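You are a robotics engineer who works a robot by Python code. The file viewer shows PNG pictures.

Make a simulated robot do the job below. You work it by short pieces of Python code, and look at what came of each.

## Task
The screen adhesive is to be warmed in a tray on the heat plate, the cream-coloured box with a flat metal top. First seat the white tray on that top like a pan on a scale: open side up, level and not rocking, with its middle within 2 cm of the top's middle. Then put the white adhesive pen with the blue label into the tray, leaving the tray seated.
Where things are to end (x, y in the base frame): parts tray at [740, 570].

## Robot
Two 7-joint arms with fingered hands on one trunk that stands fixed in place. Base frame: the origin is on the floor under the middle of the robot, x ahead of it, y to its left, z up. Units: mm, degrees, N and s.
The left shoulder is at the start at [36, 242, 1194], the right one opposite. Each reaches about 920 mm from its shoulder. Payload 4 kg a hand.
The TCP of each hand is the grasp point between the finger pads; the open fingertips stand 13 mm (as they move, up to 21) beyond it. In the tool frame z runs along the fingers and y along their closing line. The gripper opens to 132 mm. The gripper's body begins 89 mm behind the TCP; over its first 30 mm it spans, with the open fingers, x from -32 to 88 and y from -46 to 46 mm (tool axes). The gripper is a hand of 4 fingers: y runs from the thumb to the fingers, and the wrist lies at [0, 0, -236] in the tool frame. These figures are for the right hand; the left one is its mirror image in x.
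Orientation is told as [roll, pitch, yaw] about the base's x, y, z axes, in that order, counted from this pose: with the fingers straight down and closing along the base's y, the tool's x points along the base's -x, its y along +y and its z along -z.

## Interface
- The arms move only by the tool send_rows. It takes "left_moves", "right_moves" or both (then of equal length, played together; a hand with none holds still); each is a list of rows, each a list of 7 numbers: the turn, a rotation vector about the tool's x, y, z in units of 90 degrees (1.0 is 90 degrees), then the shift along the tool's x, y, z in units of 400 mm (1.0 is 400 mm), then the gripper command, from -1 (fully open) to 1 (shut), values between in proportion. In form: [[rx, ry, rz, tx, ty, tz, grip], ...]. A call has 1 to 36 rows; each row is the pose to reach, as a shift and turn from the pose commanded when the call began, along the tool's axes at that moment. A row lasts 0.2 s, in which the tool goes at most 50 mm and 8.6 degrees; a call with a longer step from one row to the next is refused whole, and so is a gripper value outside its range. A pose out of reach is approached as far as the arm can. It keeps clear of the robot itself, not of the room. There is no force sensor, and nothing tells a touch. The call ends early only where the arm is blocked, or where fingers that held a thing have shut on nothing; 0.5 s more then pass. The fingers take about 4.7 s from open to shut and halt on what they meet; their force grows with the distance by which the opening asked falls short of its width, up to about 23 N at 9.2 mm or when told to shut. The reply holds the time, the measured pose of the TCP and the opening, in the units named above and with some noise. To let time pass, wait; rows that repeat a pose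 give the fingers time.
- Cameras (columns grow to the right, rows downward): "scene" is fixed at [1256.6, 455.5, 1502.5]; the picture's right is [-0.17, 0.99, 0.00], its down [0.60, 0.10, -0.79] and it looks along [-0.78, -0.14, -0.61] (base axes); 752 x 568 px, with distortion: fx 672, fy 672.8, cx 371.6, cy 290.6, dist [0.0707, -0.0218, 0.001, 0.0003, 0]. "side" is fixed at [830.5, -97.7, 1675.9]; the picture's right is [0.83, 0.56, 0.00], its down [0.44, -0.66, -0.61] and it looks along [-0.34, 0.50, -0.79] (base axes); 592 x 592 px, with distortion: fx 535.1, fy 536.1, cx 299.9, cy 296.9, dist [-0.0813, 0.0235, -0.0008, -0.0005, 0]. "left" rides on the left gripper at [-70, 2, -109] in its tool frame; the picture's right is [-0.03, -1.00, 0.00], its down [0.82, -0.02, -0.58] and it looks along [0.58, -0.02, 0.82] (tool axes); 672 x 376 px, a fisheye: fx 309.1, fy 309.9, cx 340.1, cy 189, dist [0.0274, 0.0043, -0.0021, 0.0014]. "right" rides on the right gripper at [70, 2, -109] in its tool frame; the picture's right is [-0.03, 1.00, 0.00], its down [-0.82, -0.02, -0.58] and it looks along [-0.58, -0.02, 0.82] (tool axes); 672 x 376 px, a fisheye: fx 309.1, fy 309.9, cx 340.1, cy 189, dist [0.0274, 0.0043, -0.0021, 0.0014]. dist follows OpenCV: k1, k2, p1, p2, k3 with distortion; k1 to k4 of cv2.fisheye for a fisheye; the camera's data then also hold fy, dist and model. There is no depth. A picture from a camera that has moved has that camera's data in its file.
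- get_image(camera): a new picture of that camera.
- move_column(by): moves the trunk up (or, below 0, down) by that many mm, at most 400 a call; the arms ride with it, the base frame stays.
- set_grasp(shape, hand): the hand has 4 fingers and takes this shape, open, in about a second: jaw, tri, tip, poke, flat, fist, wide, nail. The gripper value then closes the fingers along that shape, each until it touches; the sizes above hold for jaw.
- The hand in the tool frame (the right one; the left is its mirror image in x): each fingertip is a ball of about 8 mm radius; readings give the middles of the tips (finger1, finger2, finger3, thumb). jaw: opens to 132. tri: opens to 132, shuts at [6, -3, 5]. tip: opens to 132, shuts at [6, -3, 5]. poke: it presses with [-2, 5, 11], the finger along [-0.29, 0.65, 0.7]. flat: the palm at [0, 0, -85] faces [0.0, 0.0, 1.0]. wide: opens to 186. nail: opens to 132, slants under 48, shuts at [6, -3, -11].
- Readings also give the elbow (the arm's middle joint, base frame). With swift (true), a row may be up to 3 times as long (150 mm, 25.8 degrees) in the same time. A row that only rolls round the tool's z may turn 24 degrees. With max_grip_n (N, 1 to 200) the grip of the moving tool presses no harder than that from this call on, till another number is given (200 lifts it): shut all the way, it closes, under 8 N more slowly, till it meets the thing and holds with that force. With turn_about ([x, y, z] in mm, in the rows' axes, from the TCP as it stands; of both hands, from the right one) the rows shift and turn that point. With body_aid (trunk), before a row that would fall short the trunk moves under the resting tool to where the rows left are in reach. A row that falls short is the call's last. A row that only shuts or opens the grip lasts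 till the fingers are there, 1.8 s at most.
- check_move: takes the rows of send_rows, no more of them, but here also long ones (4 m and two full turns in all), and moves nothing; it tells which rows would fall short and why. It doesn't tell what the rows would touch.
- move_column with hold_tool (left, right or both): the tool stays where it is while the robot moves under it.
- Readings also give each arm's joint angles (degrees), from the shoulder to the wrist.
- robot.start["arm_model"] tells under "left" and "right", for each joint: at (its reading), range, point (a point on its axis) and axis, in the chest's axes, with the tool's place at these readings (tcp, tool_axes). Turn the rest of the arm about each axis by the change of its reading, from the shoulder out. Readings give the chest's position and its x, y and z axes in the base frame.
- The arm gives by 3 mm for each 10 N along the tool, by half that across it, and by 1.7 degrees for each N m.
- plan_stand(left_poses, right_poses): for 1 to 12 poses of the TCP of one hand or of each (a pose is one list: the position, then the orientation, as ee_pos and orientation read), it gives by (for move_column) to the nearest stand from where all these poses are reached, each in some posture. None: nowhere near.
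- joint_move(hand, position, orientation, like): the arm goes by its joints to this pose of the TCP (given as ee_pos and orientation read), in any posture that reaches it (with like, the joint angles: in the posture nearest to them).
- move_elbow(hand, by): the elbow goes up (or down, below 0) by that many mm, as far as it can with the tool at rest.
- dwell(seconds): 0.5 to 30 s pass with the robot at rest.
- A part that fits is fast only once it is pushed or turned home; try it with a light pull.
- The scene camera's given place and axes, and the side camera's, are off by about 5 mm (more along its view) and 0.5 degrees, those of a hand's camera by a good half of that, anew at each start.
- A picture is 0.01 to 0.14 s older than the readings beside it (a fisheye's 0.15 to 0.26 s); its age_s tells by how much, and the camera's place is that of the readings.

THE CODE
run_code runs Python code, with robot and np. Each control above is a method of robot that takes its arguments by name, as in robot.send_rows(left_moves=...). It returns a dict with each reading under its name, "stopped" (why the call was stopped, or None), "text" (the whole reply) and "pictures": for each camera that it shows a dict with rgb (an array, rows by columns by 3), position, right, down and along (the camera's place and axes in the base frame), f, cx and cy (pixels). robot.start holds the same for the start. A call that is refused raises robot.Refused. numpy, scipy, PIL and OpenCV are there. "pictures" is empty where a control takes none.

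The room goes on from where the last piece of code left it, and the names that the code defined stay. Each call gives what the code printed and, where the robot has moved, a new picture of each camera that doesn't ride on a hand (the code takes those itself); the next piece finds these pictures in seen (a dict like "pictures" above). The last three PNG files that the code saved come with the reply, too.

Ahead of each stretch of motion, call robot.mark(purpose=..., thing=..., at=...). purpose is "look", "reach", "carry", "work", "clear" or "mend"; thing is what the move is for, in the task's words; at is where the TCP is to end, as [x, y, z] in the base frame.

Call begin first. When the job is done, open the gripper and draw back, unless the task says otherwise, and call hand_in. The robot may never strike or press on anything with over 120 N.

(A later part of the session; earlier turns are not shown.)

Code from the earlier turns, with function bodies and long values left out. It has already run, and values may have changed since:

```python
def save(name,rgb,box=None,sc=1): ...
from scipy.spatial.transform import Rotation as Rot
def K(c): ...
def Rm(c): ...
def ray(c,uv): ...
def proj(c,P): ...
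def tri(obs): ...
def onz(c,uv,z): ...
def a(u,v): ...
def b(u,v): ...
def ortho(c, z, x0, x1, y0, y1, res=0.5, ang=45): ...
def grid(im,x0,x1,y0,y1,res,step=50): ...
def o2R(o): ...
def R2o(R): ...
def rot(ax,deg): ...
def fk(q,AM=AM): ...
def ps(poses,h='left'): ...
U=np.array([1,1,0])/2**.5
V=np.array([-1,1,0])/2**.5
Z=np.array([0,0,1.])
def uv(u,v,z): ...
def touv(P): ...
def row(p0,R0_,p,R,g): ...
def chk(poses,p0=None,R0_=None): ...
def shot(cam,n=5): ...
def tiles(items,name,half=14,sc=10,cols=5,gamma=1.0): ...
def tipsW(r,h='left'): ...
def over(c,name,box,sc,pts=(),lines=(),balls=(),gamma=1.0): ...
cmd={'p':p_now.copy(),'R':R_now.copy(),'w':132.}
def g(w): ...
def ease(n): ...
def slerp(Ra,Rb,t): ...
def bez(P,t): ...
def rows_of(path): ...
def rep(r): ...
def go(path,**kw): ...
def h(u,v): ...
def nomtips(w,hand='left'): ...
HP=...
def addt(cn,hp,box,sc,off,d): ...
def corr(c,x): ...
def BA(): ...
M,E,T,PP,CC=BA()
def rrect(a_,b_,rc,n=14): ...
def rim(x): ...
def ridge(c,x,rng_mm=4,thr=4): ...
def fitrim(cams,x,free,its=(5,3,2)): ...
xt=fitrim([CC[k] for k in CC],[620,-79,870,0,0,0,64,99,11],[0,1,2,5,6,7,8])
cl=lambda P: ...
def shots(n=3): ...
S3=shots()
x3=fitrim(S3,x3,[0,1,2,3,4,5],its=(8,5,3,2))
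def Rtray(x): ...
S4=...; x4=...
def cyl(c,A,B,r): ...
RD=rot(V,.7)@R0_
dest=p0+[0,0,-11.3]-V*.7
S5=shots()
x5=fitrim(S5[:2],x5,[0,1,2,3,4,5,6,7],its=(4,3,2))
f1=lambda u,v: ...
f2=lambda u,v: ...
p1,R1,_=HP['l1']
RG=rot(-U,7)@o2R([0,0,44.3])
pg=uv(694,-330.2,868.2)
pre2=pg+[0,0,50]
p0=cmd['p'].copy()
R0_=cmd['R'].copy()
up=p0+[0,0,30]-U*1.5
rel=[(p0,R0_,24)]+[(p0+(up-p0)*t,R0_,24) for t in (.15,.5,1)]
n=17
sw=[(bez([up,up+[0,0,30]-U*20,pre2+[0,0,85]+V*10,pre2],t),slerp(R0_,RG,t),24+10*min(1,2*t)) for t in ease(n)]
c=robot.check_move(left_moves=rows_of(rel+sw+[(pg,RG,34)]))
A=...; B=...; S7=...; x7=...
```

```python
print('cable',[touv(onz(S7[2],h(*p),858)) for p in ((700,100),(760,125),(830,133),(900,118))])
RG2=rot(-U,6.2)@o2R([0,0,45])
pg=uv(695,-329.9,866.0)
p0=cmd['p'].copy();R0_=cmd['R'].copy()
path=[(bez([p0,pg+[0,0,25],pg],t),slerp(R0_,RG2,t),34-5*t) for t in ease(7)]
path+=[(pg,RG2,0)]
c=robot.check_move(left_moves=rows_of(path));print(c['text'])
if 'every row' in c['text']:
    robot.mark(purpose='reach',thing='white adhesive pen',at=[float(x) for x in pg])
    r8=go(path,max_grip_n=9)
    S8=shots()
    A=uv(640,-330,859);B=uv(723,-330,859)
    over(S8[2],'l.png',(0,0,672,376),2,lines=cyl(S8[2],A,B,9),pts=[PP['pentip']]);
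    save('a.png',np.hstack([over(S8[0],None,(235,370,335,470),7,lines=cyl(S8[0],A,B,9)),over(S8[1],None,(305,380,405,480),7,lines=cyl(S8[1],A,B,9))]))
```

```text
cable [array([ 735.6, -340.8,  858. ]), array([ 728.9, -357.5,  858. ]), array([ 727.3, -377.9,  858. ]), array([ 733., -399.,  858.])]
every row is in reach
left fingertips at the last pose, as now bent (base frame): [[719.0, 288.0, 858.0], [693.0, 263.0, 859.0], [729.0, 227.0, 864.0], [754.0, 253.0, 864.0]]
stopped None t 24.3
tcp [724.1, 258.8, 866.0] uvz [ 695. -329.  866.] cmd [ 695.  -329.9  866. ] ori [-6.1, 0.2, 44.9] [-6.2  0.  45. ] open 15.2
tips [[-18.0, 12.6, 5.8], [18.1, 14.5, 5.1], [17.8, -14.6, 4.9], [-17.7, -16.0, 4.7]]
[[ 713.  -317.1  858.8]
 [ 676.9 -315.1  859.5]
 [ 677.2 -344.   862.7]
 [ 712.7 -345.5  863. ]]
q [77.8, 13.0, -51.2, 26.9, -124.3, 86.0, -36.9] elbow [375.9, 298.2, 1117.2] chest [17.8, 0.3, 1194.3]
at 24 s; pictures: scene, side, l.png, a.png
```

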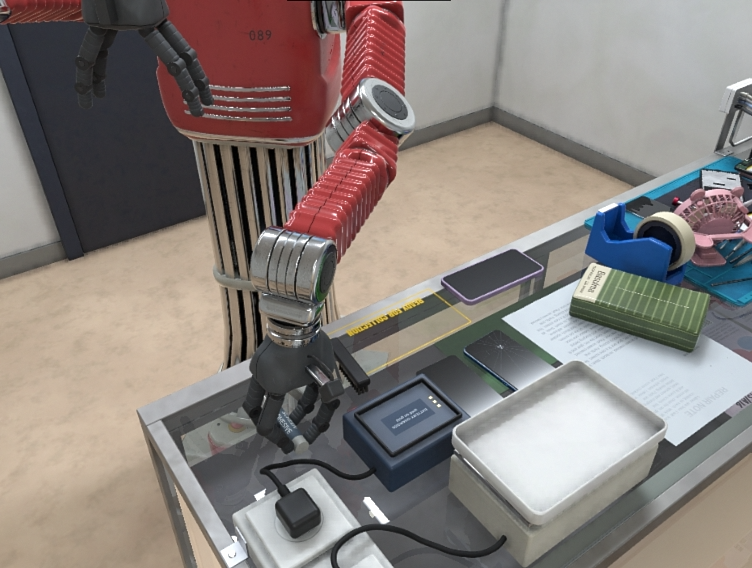

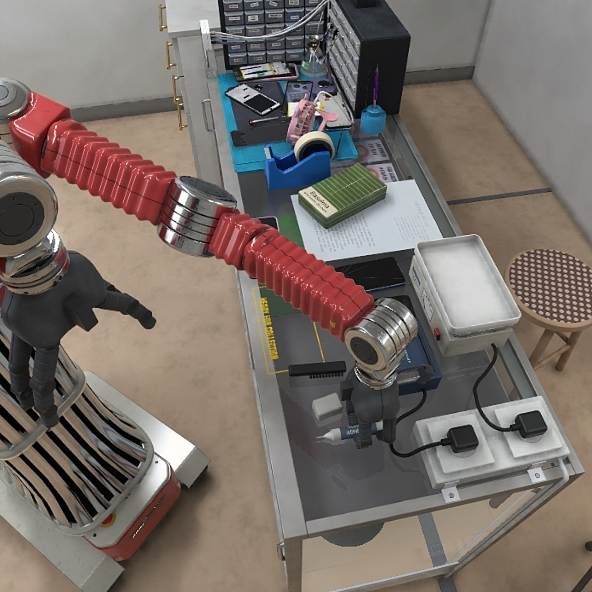

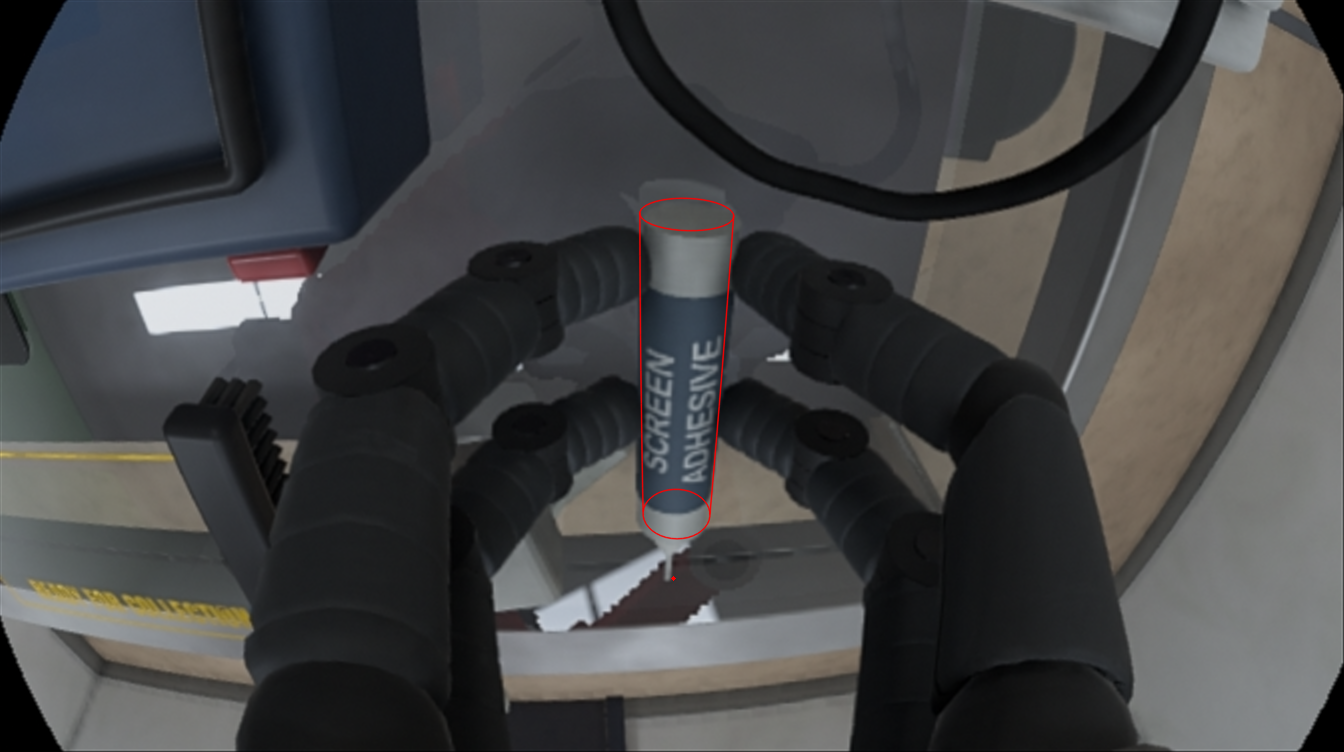

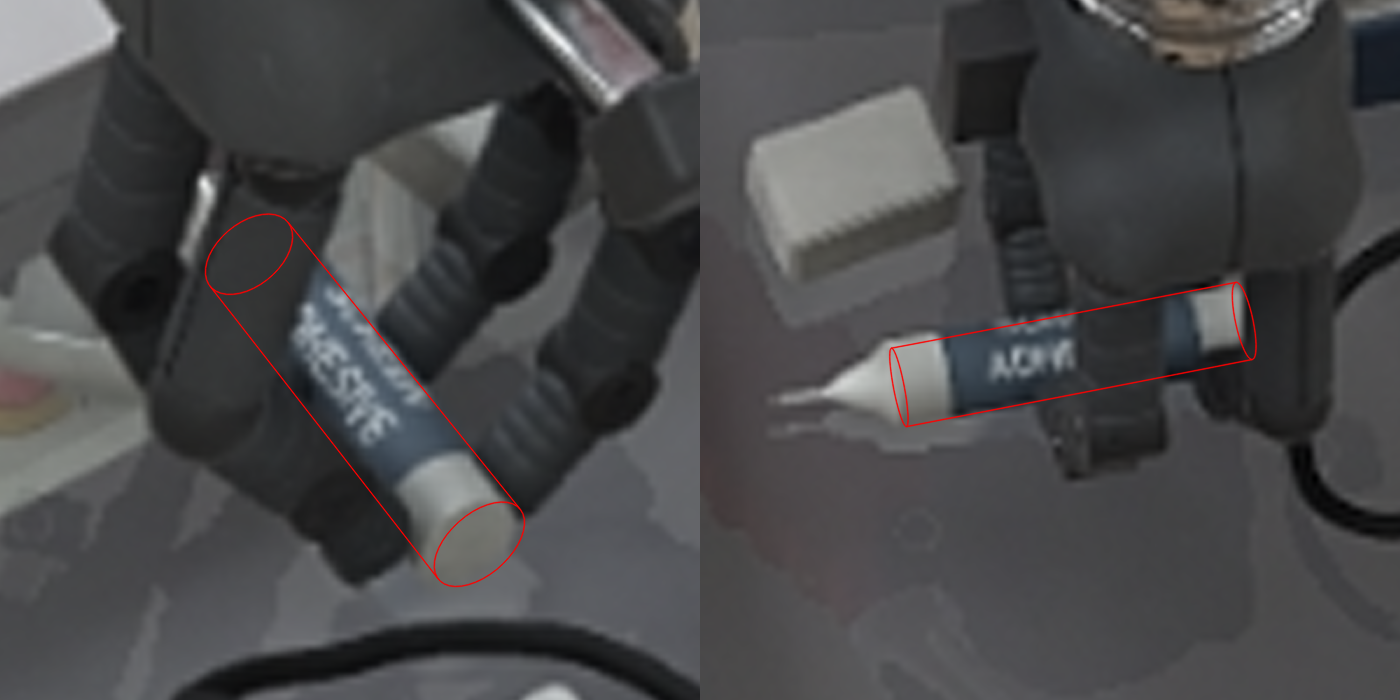

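```python
RL=rot(-V,20.5)@o2R([0,0,135])
penc=uv(917,-82,929.7+9+4)
pl=penc-RL@np.array([0,0,7.])
hov2=pl+[0,0,24]
p0=cmd['p'].copy();R0_=cmd['R'].copy()
sm=lambda t:(lambda a:a*a*(3-2*a))(np.clip(t,0,1))
n=22
path=[(bez([p0,p0+[0,0,130],uv(690,-210,1050),hov2+[0,0,75]-U*12,hov2],t),slerp(R0_,RL,sm((t-.06)/.86)),0) for t in ease(n)]
sh=np.array([36.7,242,1194.]);prev=(p0,R0_)
for p,R,_ in path:
    print(touv(p),'wrist d %.0f'%np.linalg.norm(p-236*R[:,2]-sh),'step %.0f %.1f'%(np.linalg.norm(p-prev[0]),np.degrees(Rot.from_matrix(prev[1].T@R).magnitude())));prev=(p,R)
print(robot.check_move(left_moves=rows_of(path+[(pl,RL,0)]))['text'])
```

```text
[ 695.  -329.9  868.6] wrist d 677 step 3 0.0
[ 695.  -329.6  876.3] wrist d 676 step 8 0.0
[ 695.  -328.5  888.6] wrist d 674 step 12 0.0
[ 695.2 -325.6  904.4] wrist d 670 step 16 0.1
[ 696.  -320.   922.8] wrist d 665 step 19 1.2
[ 698.1 -310.8  942.5] wrist d 656 step 22 2.9
[ 702.4 -297.4  962.3] wrist d 646 step 24 5.0
[ 710.  -279.8  980.8] wrist d 634 step 27 7.1
[ 721.7 -258.2  997.1] wrist d 622 step 29 9.0
[ 738.  -233.7 1010.2] wrist d 613 step 32 10.5
[ 758.7 -207.5 1019.8] wrist d 609 step 35 11.2
[ 782.9 -181.1 1025.3] wrist d 610 step 36 11.1
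[ 808.9 -156.2 1026.9] wrist d 616 step 36 10.2
[ 834.8 -134.2 1024.9] wrist d 626 step 34 8.6
[ 858.5 -116.  1019.7] wrist d 638 step 30 6.6
[ 878.5 -102.1 1012.3] wrist d 649 step 25 4.4
[ 893.6  -92.5 1003.5] wrist d 659 step 20 2.3
[904.  -86.6 994.3] wrist d 666 step 15 0.6
[910.1 -83.5 985.9] wrist d 671 step 11 0.0
[913.1 -82.3 979.2] wrist d 673 step 8 0.0
[914.3 -82.  974.8] wrist d 674 step 5 0.0
[914.5 -82.  973.3] wrist d 674 step 2 0.0
every row is in reach
left fingertips at the last pose, as now bent (base frame): [[683.0, 594.0, 941.0], [708.0, 568.0, 941.0], [726.0, 586.0, 951.0], [702.0, 613.0, 951.0]]
at 24 s; pictures: scene, side
```

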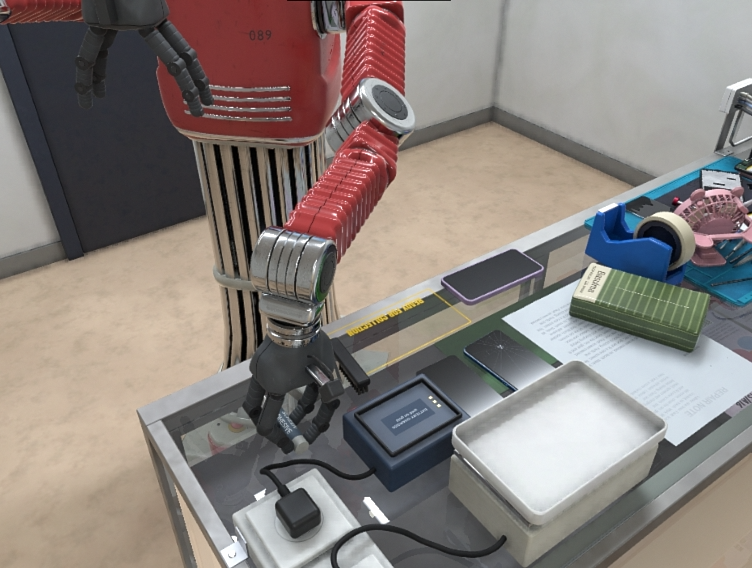

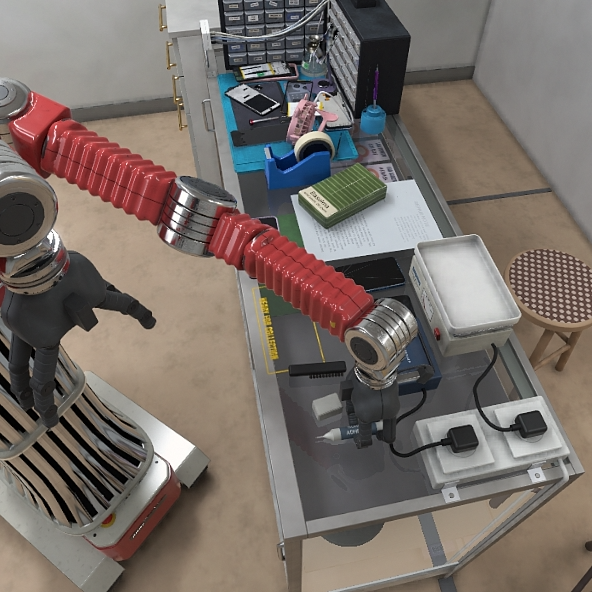

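```python
path=[(bez([p0,p0+[0,0,125],uv(715,-225,1040),hov2+[0,0,65]-U*12,hov2],t),slerp(R0_,RL,(t-.05)/.93),0) for t in ease(21)]
print([int(np.linalg.norm(p-236*R[:,2]-sh)) for p,R,_ in path]);print(np.array([touv(p) for p,_,_ in path])[::2])
c=robot.check_move(left_moves=rows_of(path+[(pl,RL,0)]));print(c['text'])
if 'every row' in c['text']:
    robot.mark(purpose='carry',thing='white adhesive pen',at=[float(x) for x in pl])
    r9=go(path)
    S9=shots()
    def penAB(r):
        p=np.array(r['left_ee_pos']);R=o2R(r['left_orientation']);return p+R@[55,0,7],p+R@[-28,-.8,7]
    A,B=penAB(r9);print(touv(A),touv(B))
    ln=[cl(rim(x7))]
    over(S9[2],'l.png',(0,0,672,376),2,lines=cyl(S9[2],A,B,9)+ln);
    save('a.png',np.hstack([over(S9[0],None,(470,320,630,470),5,lines=cyl(S9[0],A,B,9)),over(S9[1],None,(395,210,520,335),6,lines=cyl(S9[1],A,B,9))]))
```

```text
[676, 675, 673, 667, 658, 649, 640, 631, 624, 621, 622, 626, 634, 644, 653, 661, 667, 670, 672, 673, 674]
[[ 695.  -329.9  868.8]
 [ 695.4 -328.4  889.7]
 [ 698.4 -319.4  924.8]
 [ 709.8 -295.2  963.9]
 [ 736.6 -253.1  996.5]
 [ 780.3 -199.1 1015.5]
 [ 832.1 -146.4 1018.8]
 [ 876.7 -107.7 1009. ]
 [ 903.3  -88.   993. ]
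 [ 913.   -82.4  978.8]
 [ 914.5  -82.   973.3]]
every row is in reach
left fingertips at the last pose, as now bent (base frame): [[683.0, 594.0, 941.0], [708.0, 568.0, 941.0], [726.0, 586.0, 951.0], [702.0, 613.0, 951.0]]
stopped stopped in row 7 (left hand): the held thing left the tool; the commanded pose is now the measured one t 26.3
tcp [714.3, 278.9, 947.5] uvz [ 702.3 -307.9  947.5] cmd [914.5 -82.  973.3] ori [-8.1, -1.6, 58.9] [-20.5   0.  135. ] open 0.0
tips [[-18.5, 5.8, 5.3], [17.9, 6.0, 5.4], [17.7, -6.2, 4.9], [-17.8, -7.8, 5.9]]
[[ 719.2 -298.5  942. ]
 [ 683.9 -307.1  940.8]
 [ 686.9 -318.7  943. ]
 [ 721.8 -311.9  943.3]]
q [77.9, 22.2, -49.6, 47.7, -124.1, 95.4, -15.1] elbow [364.6, 353.6, 1123.1] chest [17.5, 0.4, 1194.4]
[ 649.4 -322.   939. ] [ 730.1 -302.8  941.5]
at 26 s; pictures: scene, side, l.png, a.png
```

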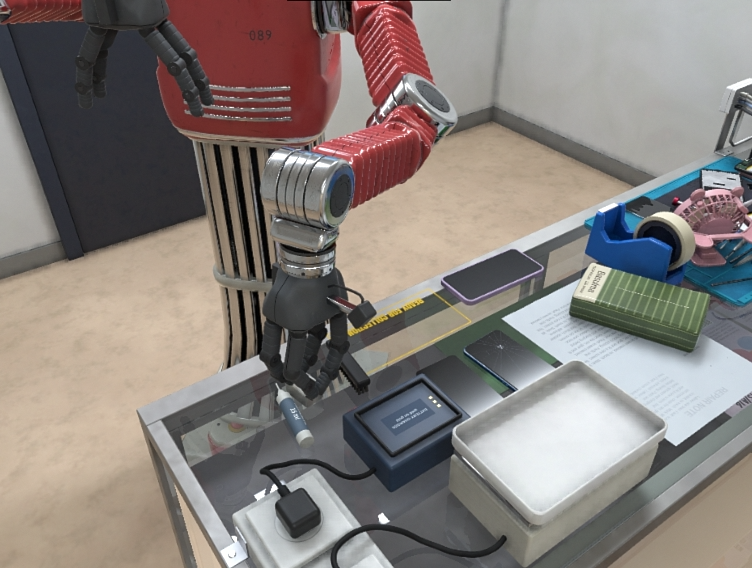

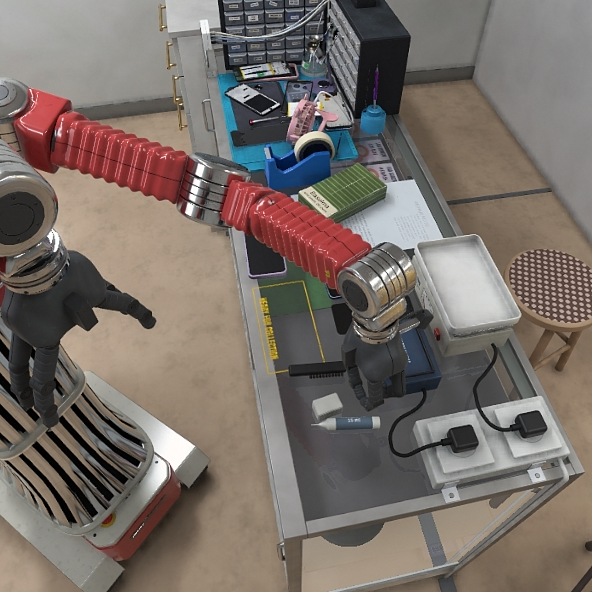

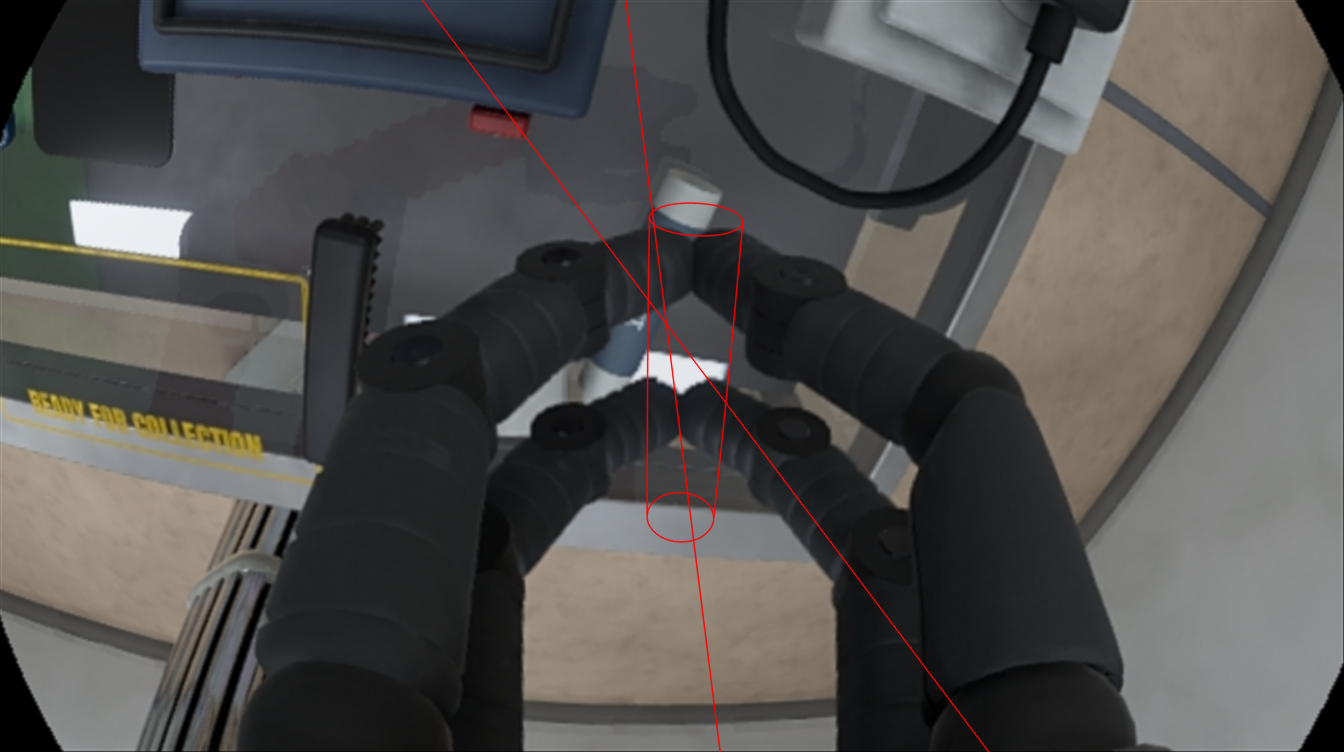

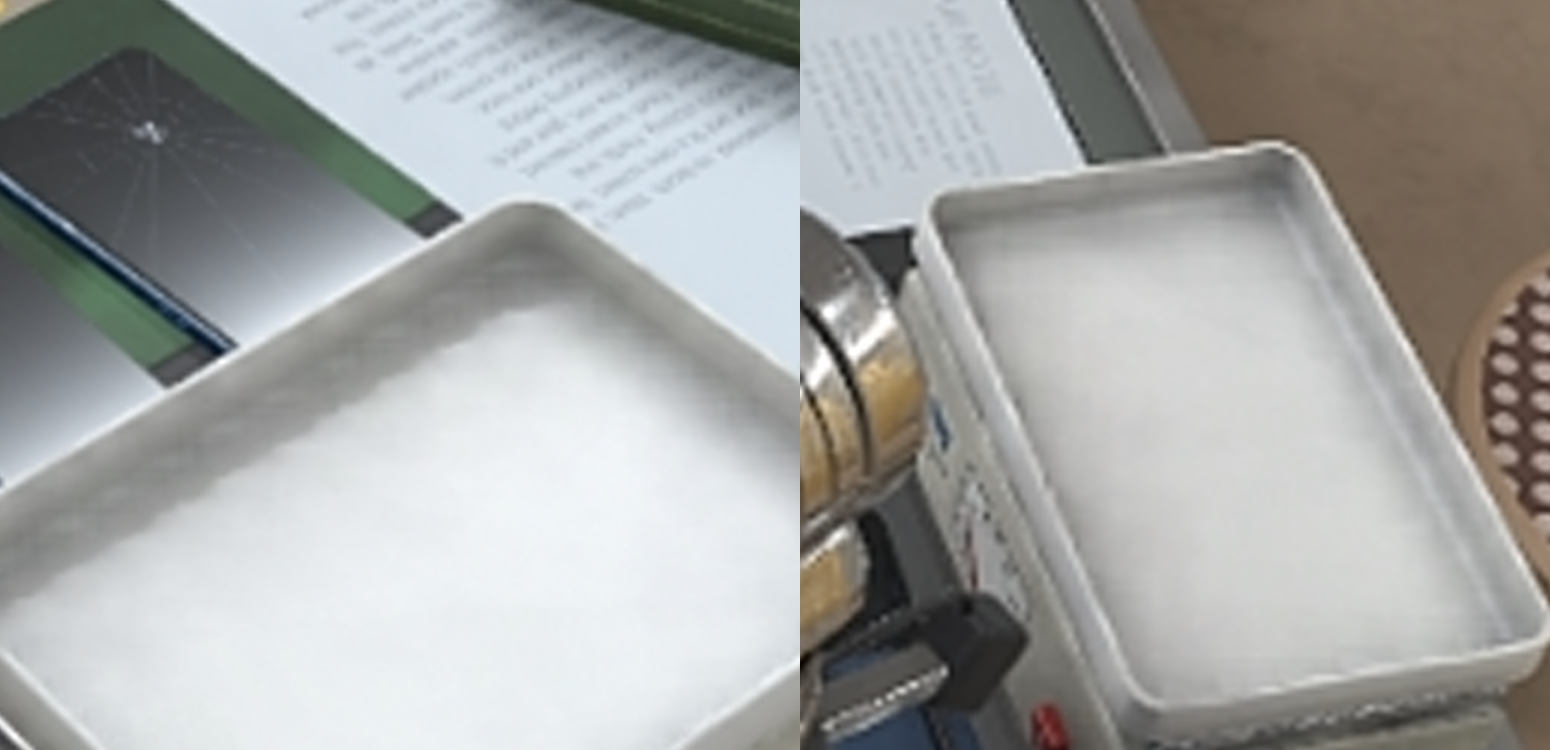

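```python
cmd['p']=np.array(r9['left_ee_pos']);cmd['R']=o2R(r9['left_orientation']);cmd['w']=0.
S9b=shots()
print('change',[np.abs(S9b[i]['rgb']-S9[i]['rgb']).max() for i in range(3)])
t8=tipsW(r8)
save('a.png',np.hstack([over(S8[0],None,(255,405,325,465),10,balls=t8,gamma=.55),over(S8[2],None,(270,100,410,250),4,balls=t8,gamma=.55)]))
save('b.png',np.hstack([over(S8[0],None,(255,405,325,465),10,gamma=.55),over(S8[2],None,(270,100,410,250),4,gamma=.55)]))
save('c.png',np.hstack([over(S9b[0],None,(255,370,335,460),9),over(S9b[1],None,(305,380,390,470),9)]))
```

```text
change [np.float64(3.333333333333343), np.float64(3.0), np.float64(5.666666666666686)]
at 26 s; pictures: a.png, b.png, c.png
```

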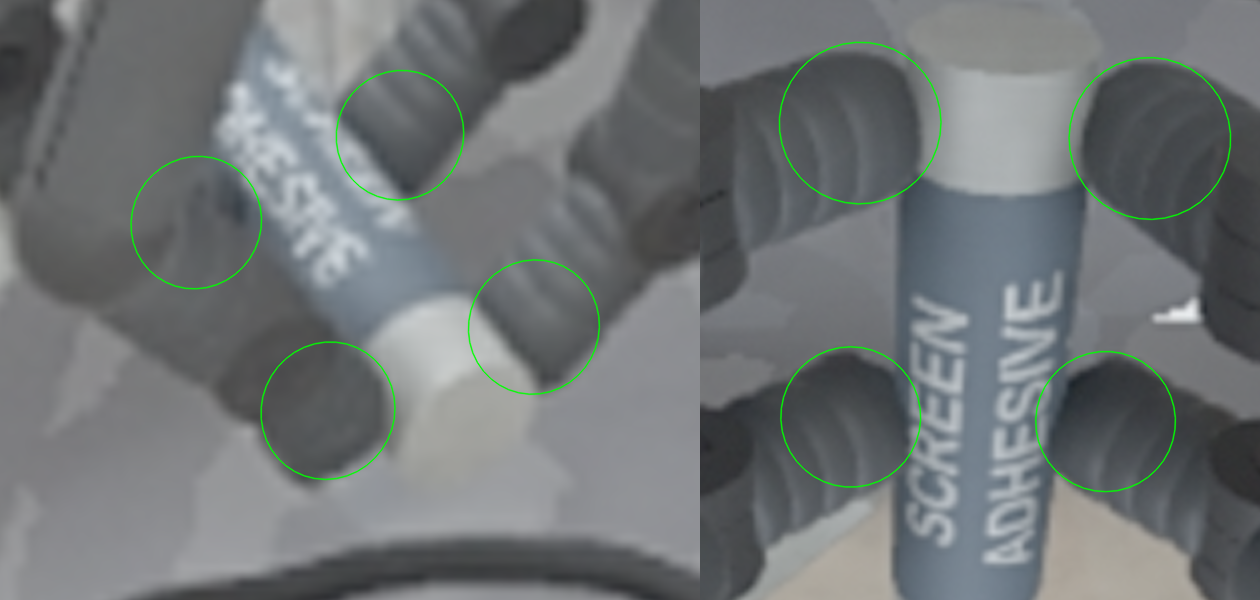

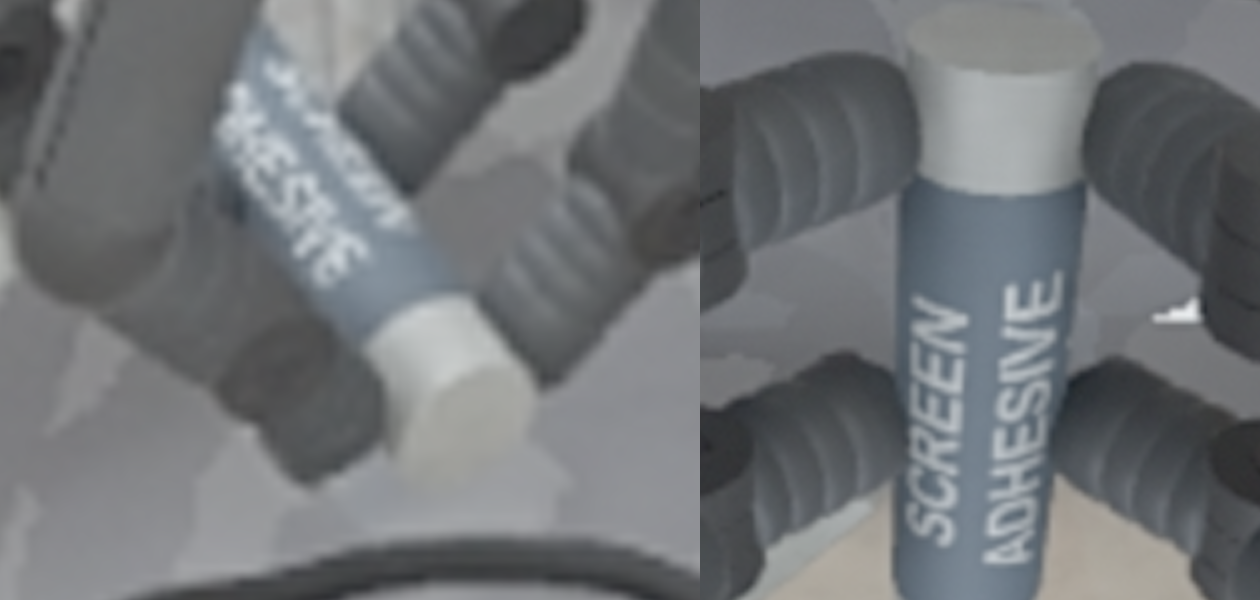

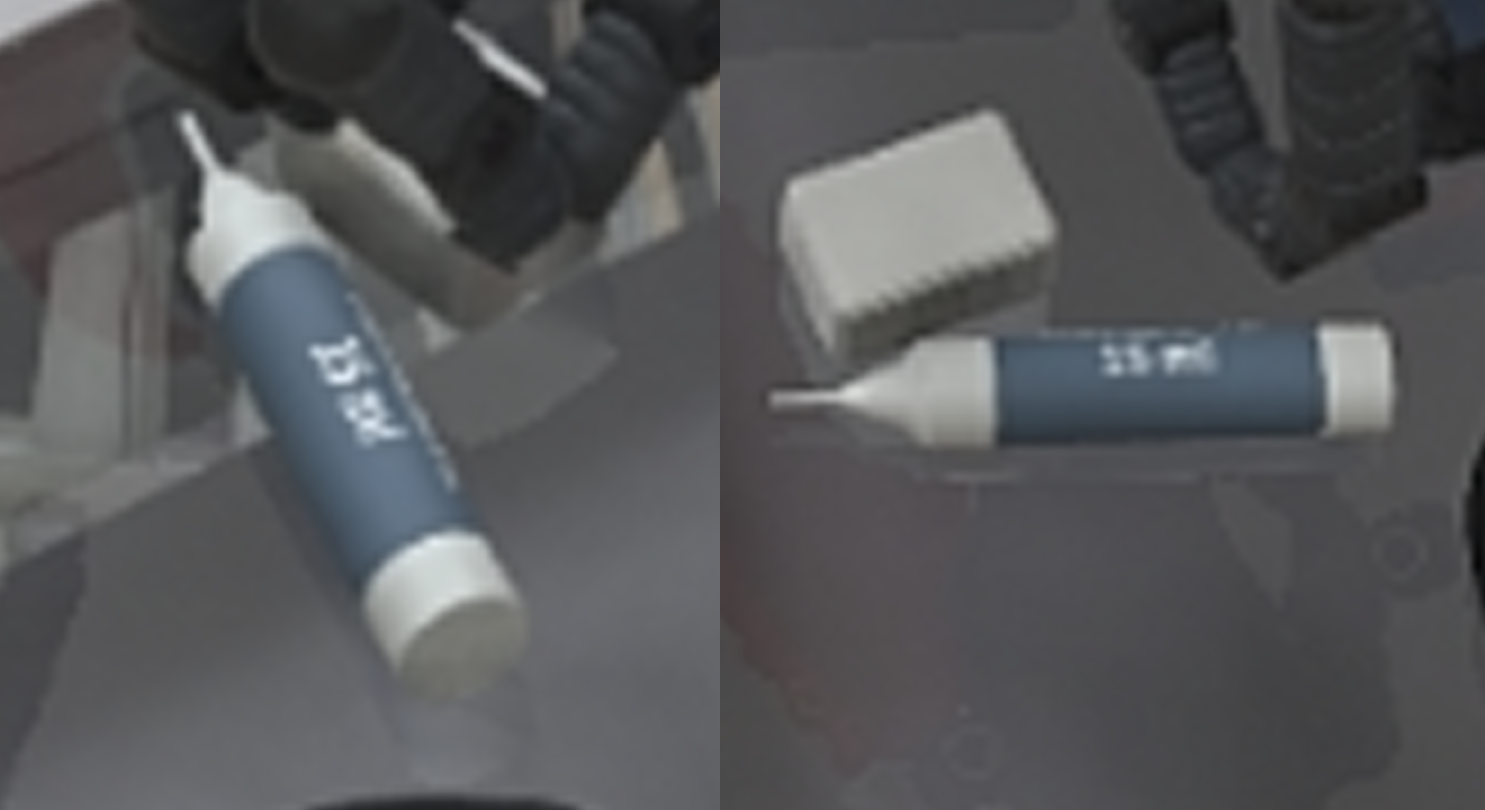

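```python
f1=lambda u,v:(255+u/9,370+v/9);f2=lambda u,v:(305+(u-720)/9,380+v/9)
tipP,e=tri([(S9b[0],f1(186,115)),(S9b[1],f2(770,400))]);print(touv(tipP),e)
butP,e=tri([(S9b[0],f1(463,650)),(S9b[1],f2(1389,380))]);print(touv(butP),e)
ax=(butP-tipP);print(np.linalg.norm(ax),np.degrees(np.arctan2(ax[1],ax[0])));ax[2]=0;ax/=np.linalg.norm(ax)
blk=np.array([onz(S9b[1],f2(*p),873.5) for p in ((783,185),(995,107),(1058,235),(836,320))]);print(touv(blk))
nrm=np.cross(Z,ax);print('block in pen frame',np.c_[(blk-butP)@ax,(blk-butP)@nrm])
A=butP-ax*85;B=butP
save('c.png',np.hstack([over(S9b[0],None,(255,370,335,460),9,lines=cyl(S9b[0],A,B,9)),over(S9b[1],None,(305,380,390,470),9,lines=cyl(S9b[1],A,B,9))]))
over(S9b[2],'l.png',(240,60,440,260),5,lines=cyl(S9b[2],A,B,9),gamma=.55);
t9=tipsW(r9)
save('a.png',np.hstack([over(S9b[0],None,(255,330,355,410),7,gamma=.5),over(S9b[0],None,(255,330,355,410),7,gamma=.5,balls=t9)]))
print(r8['text']);print(r9['text'])
```

```text
[ 607.6 -304.8  860.1] [np.float64(0.15439414748017388), np.float64(0.15439414748013142)]
[ 719.  -323.4  860.4] [np.float64(0.08136835249145297), np.float64(0.08136835249140735)]
112.95987141451444 35.505613045775426
[[ 617.2 -269.8  873.5]
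 [ 659.1 -261.8  873.5]
 [ 664.3 -289.4  873.5]
 [ 621.  -297.9  873.5]]
block in pen frame [[-109.3   36.1]
 [ -69.3   50.8]
 [ -59.6   24.5]
 [-100.9    9. ]]
clock: 24.3
left_ee_pos: [724.1, 258.8, 866.0]
left_orientation: [-6.1, 0.2, 44.9]
left_opening: 15.2
left_shape: jaw
left_fingertips: [[-18.0, 12.6, 5.8], [18.1, 14.5, 5.1], [17.8, -14.6, 4.9], [-17.7, -16.0, 4.7]]
left_joint angles: [77.8, 13.0, -51.2, 26.9, -124.3, 86.0, -36.9]
left_elbow: [375.9, 298.2, 1117.2]
right_ee_pos: [470.8, 22.6, 1174.3]
right_orientation: [-0.1, 0.1, 0.2]
right_opening: 131.9
right_shape: jaw
right_fingertips: [[17.2, 74.8, 6.0], [-17.3, 74.8, 5.2], [-17.5, -74.4, 4.8], [17.2, -74.3, 5.7]]
right_joint angles: [103.9, 7.3, -67.0, 82.2, 97.8, -115.2, -11.3]
right_elbow: [384.1, -258.1, 1271.8]
left joints allow a turn about the tool's z of: [130.0, -210.0]
trunk travel left (down, up): [-421.0, 335.0]
chest position: [17.8, 0.3, 1194.3]
chest axes: [[0.998, 0.0, -0.0634], [0.0, 1.0, 0.0], [0.0634, 0.0, 0.998]]
clock: 26.3
left_ee_pos: [714.3, 278.9, 947.5]
left_orientation: [-8.1, -1.6, 58.9]
left_opening: 0.0
left_shape: jaw
left_fingertips: [[-18.5, 5.8, 5.3], [17.9, 6.0, 5.4], [17.7, -6.2, 4.9], [-17.8, -7.8, 5.9]]
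left_joint angles: [77.9, 22.2, -49.6, 47.7, -124.1, 95.4, -15.1]
left_elbow: [364.6, 353.6, 1123.1]
right_ee_pos: [470.6, 22.8, 1174.4]
right_orientation: [-0.1, 0.1, 0.1]
right_opening: 131.9
right_shape: jaw
right_fingertips: [[17.2, 74.8, 6.0], [-17.3, 74.8, 5.2], [-17.5, -74.4, 4.8], [17.2, -74.3, 5.7]]
right_joint angles: [103.9, 7.3, -67.0, 82.2, 97.8, -115.2, -11.3]
right_elbow: [384.1, -258.1, 1271.8]
left joints allow a turn about the tool's z of: [160.0, -200.0]
trunk travel left (down, up): [-421.0, 334.0]
chest position: [17.5, 0.4, 1194.4]
chest axes: [[0.998, 0.0, -0.0632], [0.0, 1.0, -0.0001], [0.0632, 0.0001, 0.998]]
stopped in row 7 (left hand): the held thing left the tool; the commanded pose is now the measured one
at 26 s; pictures: c.png, l.png, a.png
```

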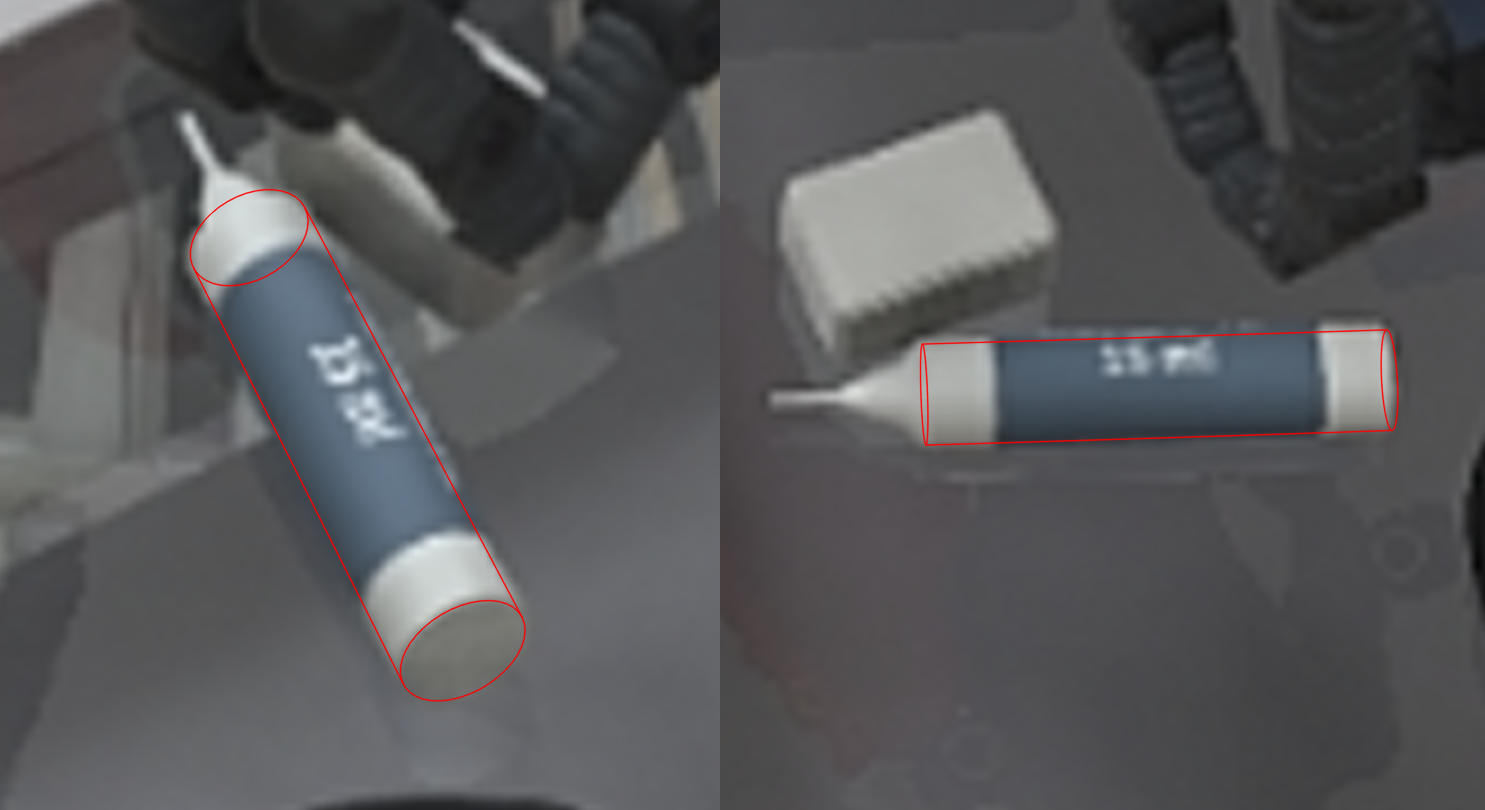

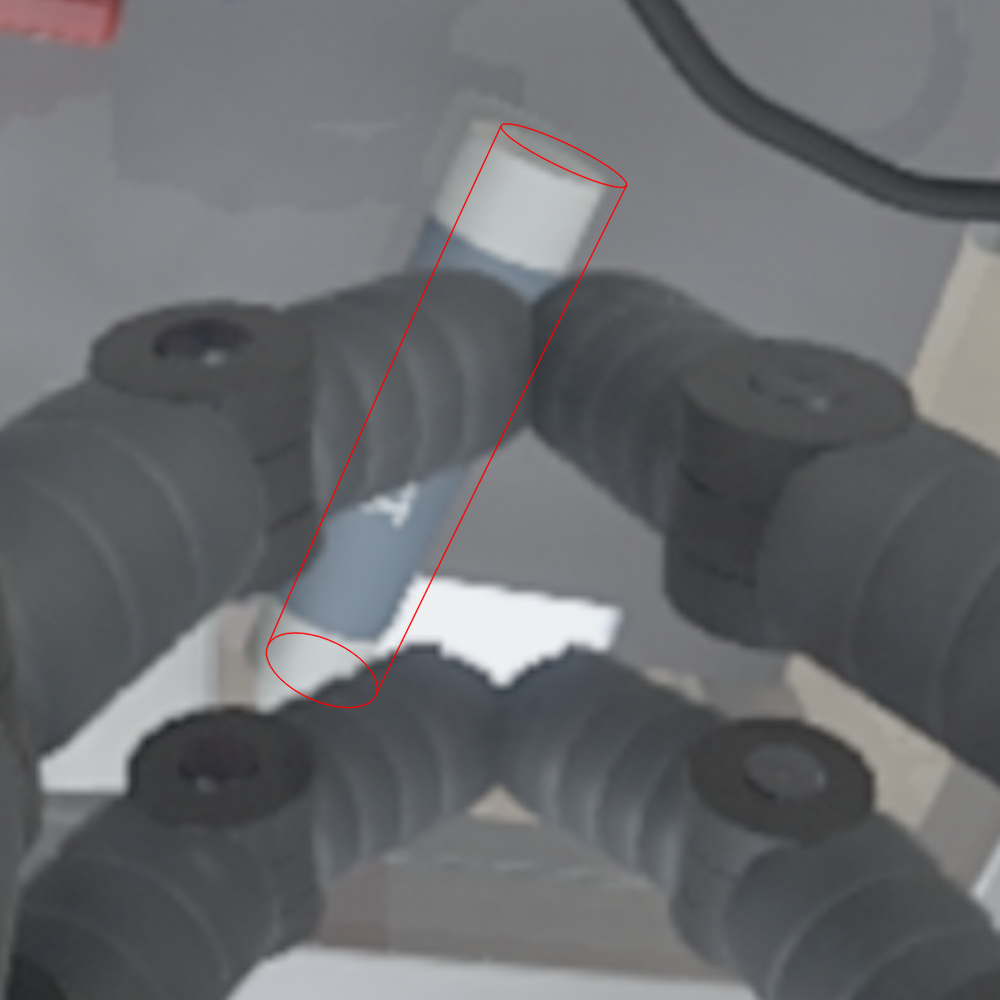

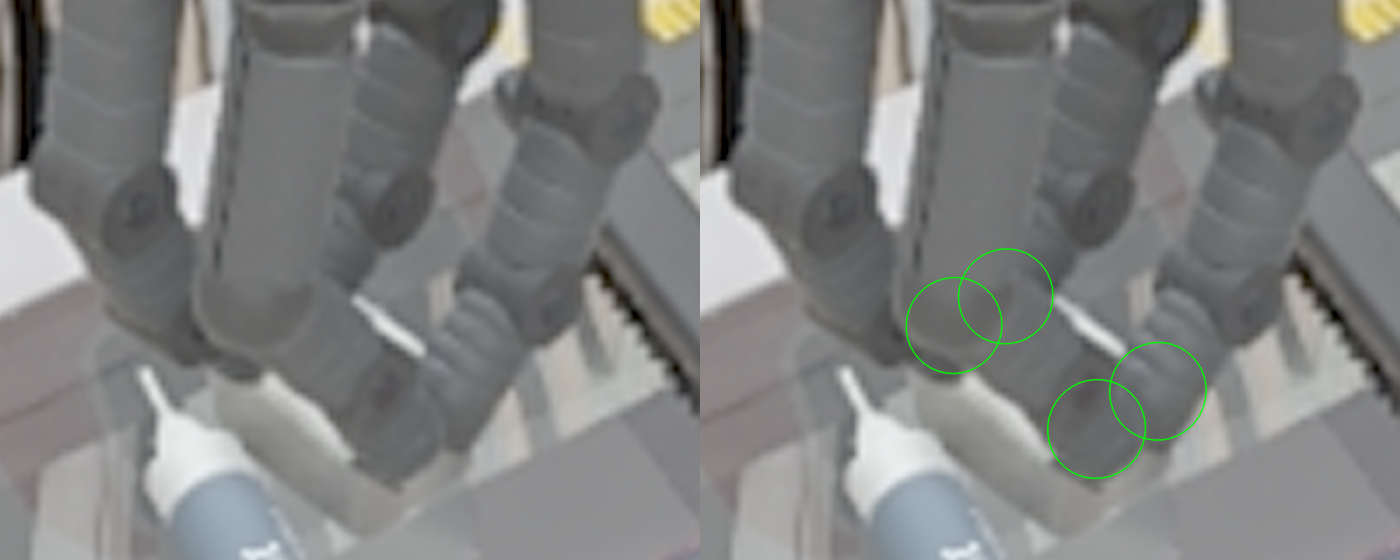

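```python
pc=butP-ax*45;pc[2]=859.5
robot.mark(purpose='mend',thing='white adhesive pen',at=[float(pc[0]),float(pc[1]),848.])
r10=robot.set_grasp(shape='nail',hand='left');cmd['w']=132.
rep(r10)
S10=shots()
over(S10[2],'l.png',(0,0,672,376),2,lines=cyl(S10[2],A,B,9.3),gamma=.7);
```

```text
stopped None t 27.2
tcp [714.4, 278.5, 947.3] uvz [ 702.1 -308.2  947.3] cmd [ 702.3 -307.9  947.5] ori [-8.1, -1.6, 58.9] [-8.1 -1.6 58.9] open 123.1
tips [[-17.9, 70.8, 5.4], [17.3, 70.3, 6.4], [18.4, -69.6, 7.0], [-18.5, -72.9, 5.8]]
[[ 703.2 -236.5  932.5]
 [ 669.2 -245.6  930.6]
 [ 700.9 -380.5  949.7]
 [ 737.4 -374.7  952.3]]
q [77.9, 22.1, -49.6, 47.6, -124.1, 95.4, -15.2] elbow [364.6, 353.6, 1123.1] chest [17.7, 0.3, 1194.4]
at 27 s; pictures: scene, side, l.png
```

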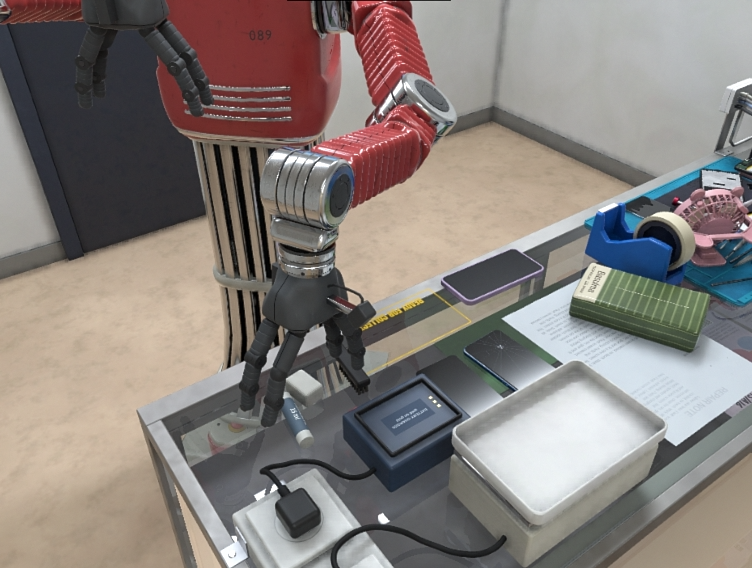

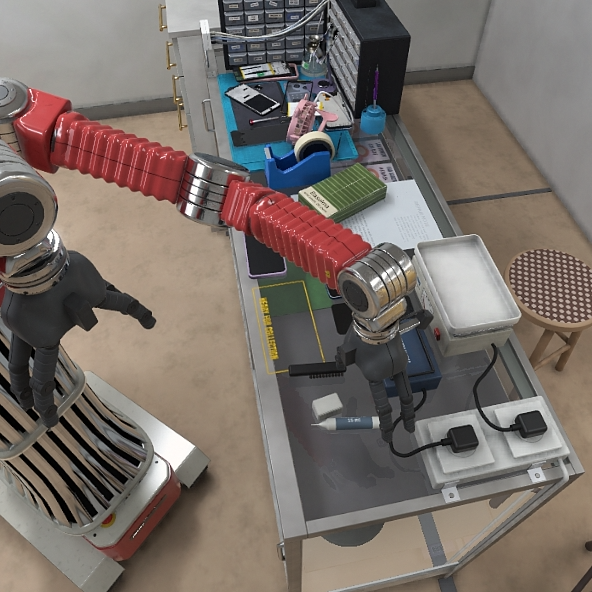

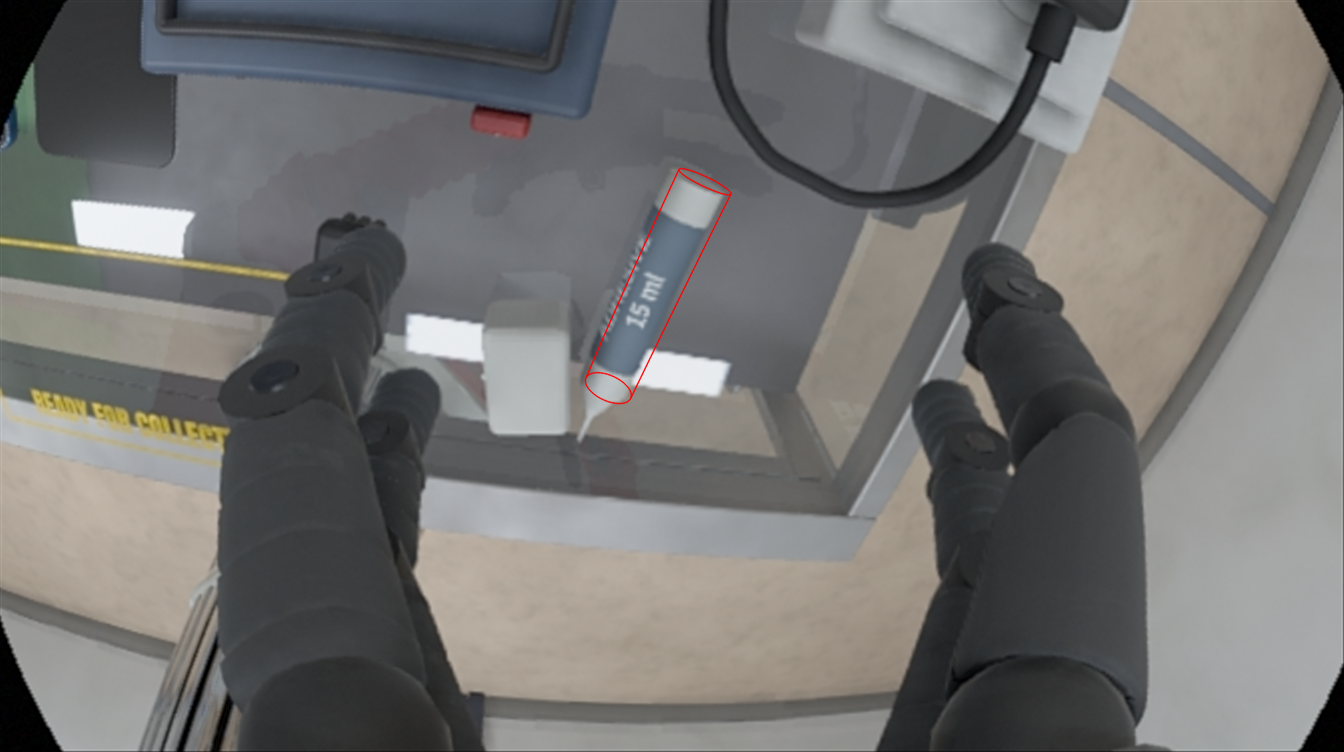

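```python
RN=o2R([0,0,35.8])
pc=butP-ax*44+nrm*1.2;pc[2]=859.5
pre3=pc-RN@np.array([-8,-2,0.]);pre3[2]=898
p0=cmd['p'].copy();R0_=cmd['R'].copy();n=18
path=[(bez([p0,pre3+[0,0,25],pre3],t),slerp(R0_,RN,t),132+(29-132)*min(1,(i+2)/n)) for i,t in enumerate(ease(n))]
low=pre3.copy();low[2]=846
c=robot.check_move(left_moves=rows_of(path+[(low,RN,29)]));print(c['text'])
if 'every row' in c['text']:
    robot.mark(purpose='mend',thing='white adhesive pen',at=[float(low[0]),float(low[1]),848.])
    r11=go(path)
    S11=shots()
    t11=tipsW(r11)
    over(S11[2],'l.png',(0,0,672,376),2,lines=cyl(S11[2],A,B,9.3),gamma=.7,balls=t11);
    save('a.png',np.hstack([over(S11[0],None,(230,340,350,460),6,gamma=.55,balls=t11),over(S11[1],None,(300,340,420,460),6,gamma=.55,balls=t11)]))
```

```text
every row is in reach
left fingertips at the last pose, as now bent (base frame): [[665.0, 322.0, 839.0], [635.0, 301.0, 840.0], [721.0, 182.0, 840.0], [751.0, 202.0, 839.0]]
stopped None t 31.4
tcp [693.2, 252.5, 898.3] uvz [ 668.7 -311.6  898.3] cmd [ 668.3 -311.7  898. ] ori [-0.2, 0.0, 35.9] [ 0.   0.  35.8] open 29.4
tips [[-17.7, 22.1, -11.1], [17.7, 20.7, -10.9], [18.4, -20.8, -10.7], [-18.8, -23.9, -10.3]]
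[[ 689.7 -292.6  909.3]
 [ 654.5 -288.3  909.1]
 [ 647.3 -329.2  909.1]
 [ 683.5 -338.2  908.7]]
q [77.3, 17.6, -55.6, 41.7, -122.3, 96.5, -36.7] elbow [373.2, 324.5, 1113.3] chest [17.7, 0.5, 1194.4]
at 31 s; pictures: scene, side, l.png, a.png
```

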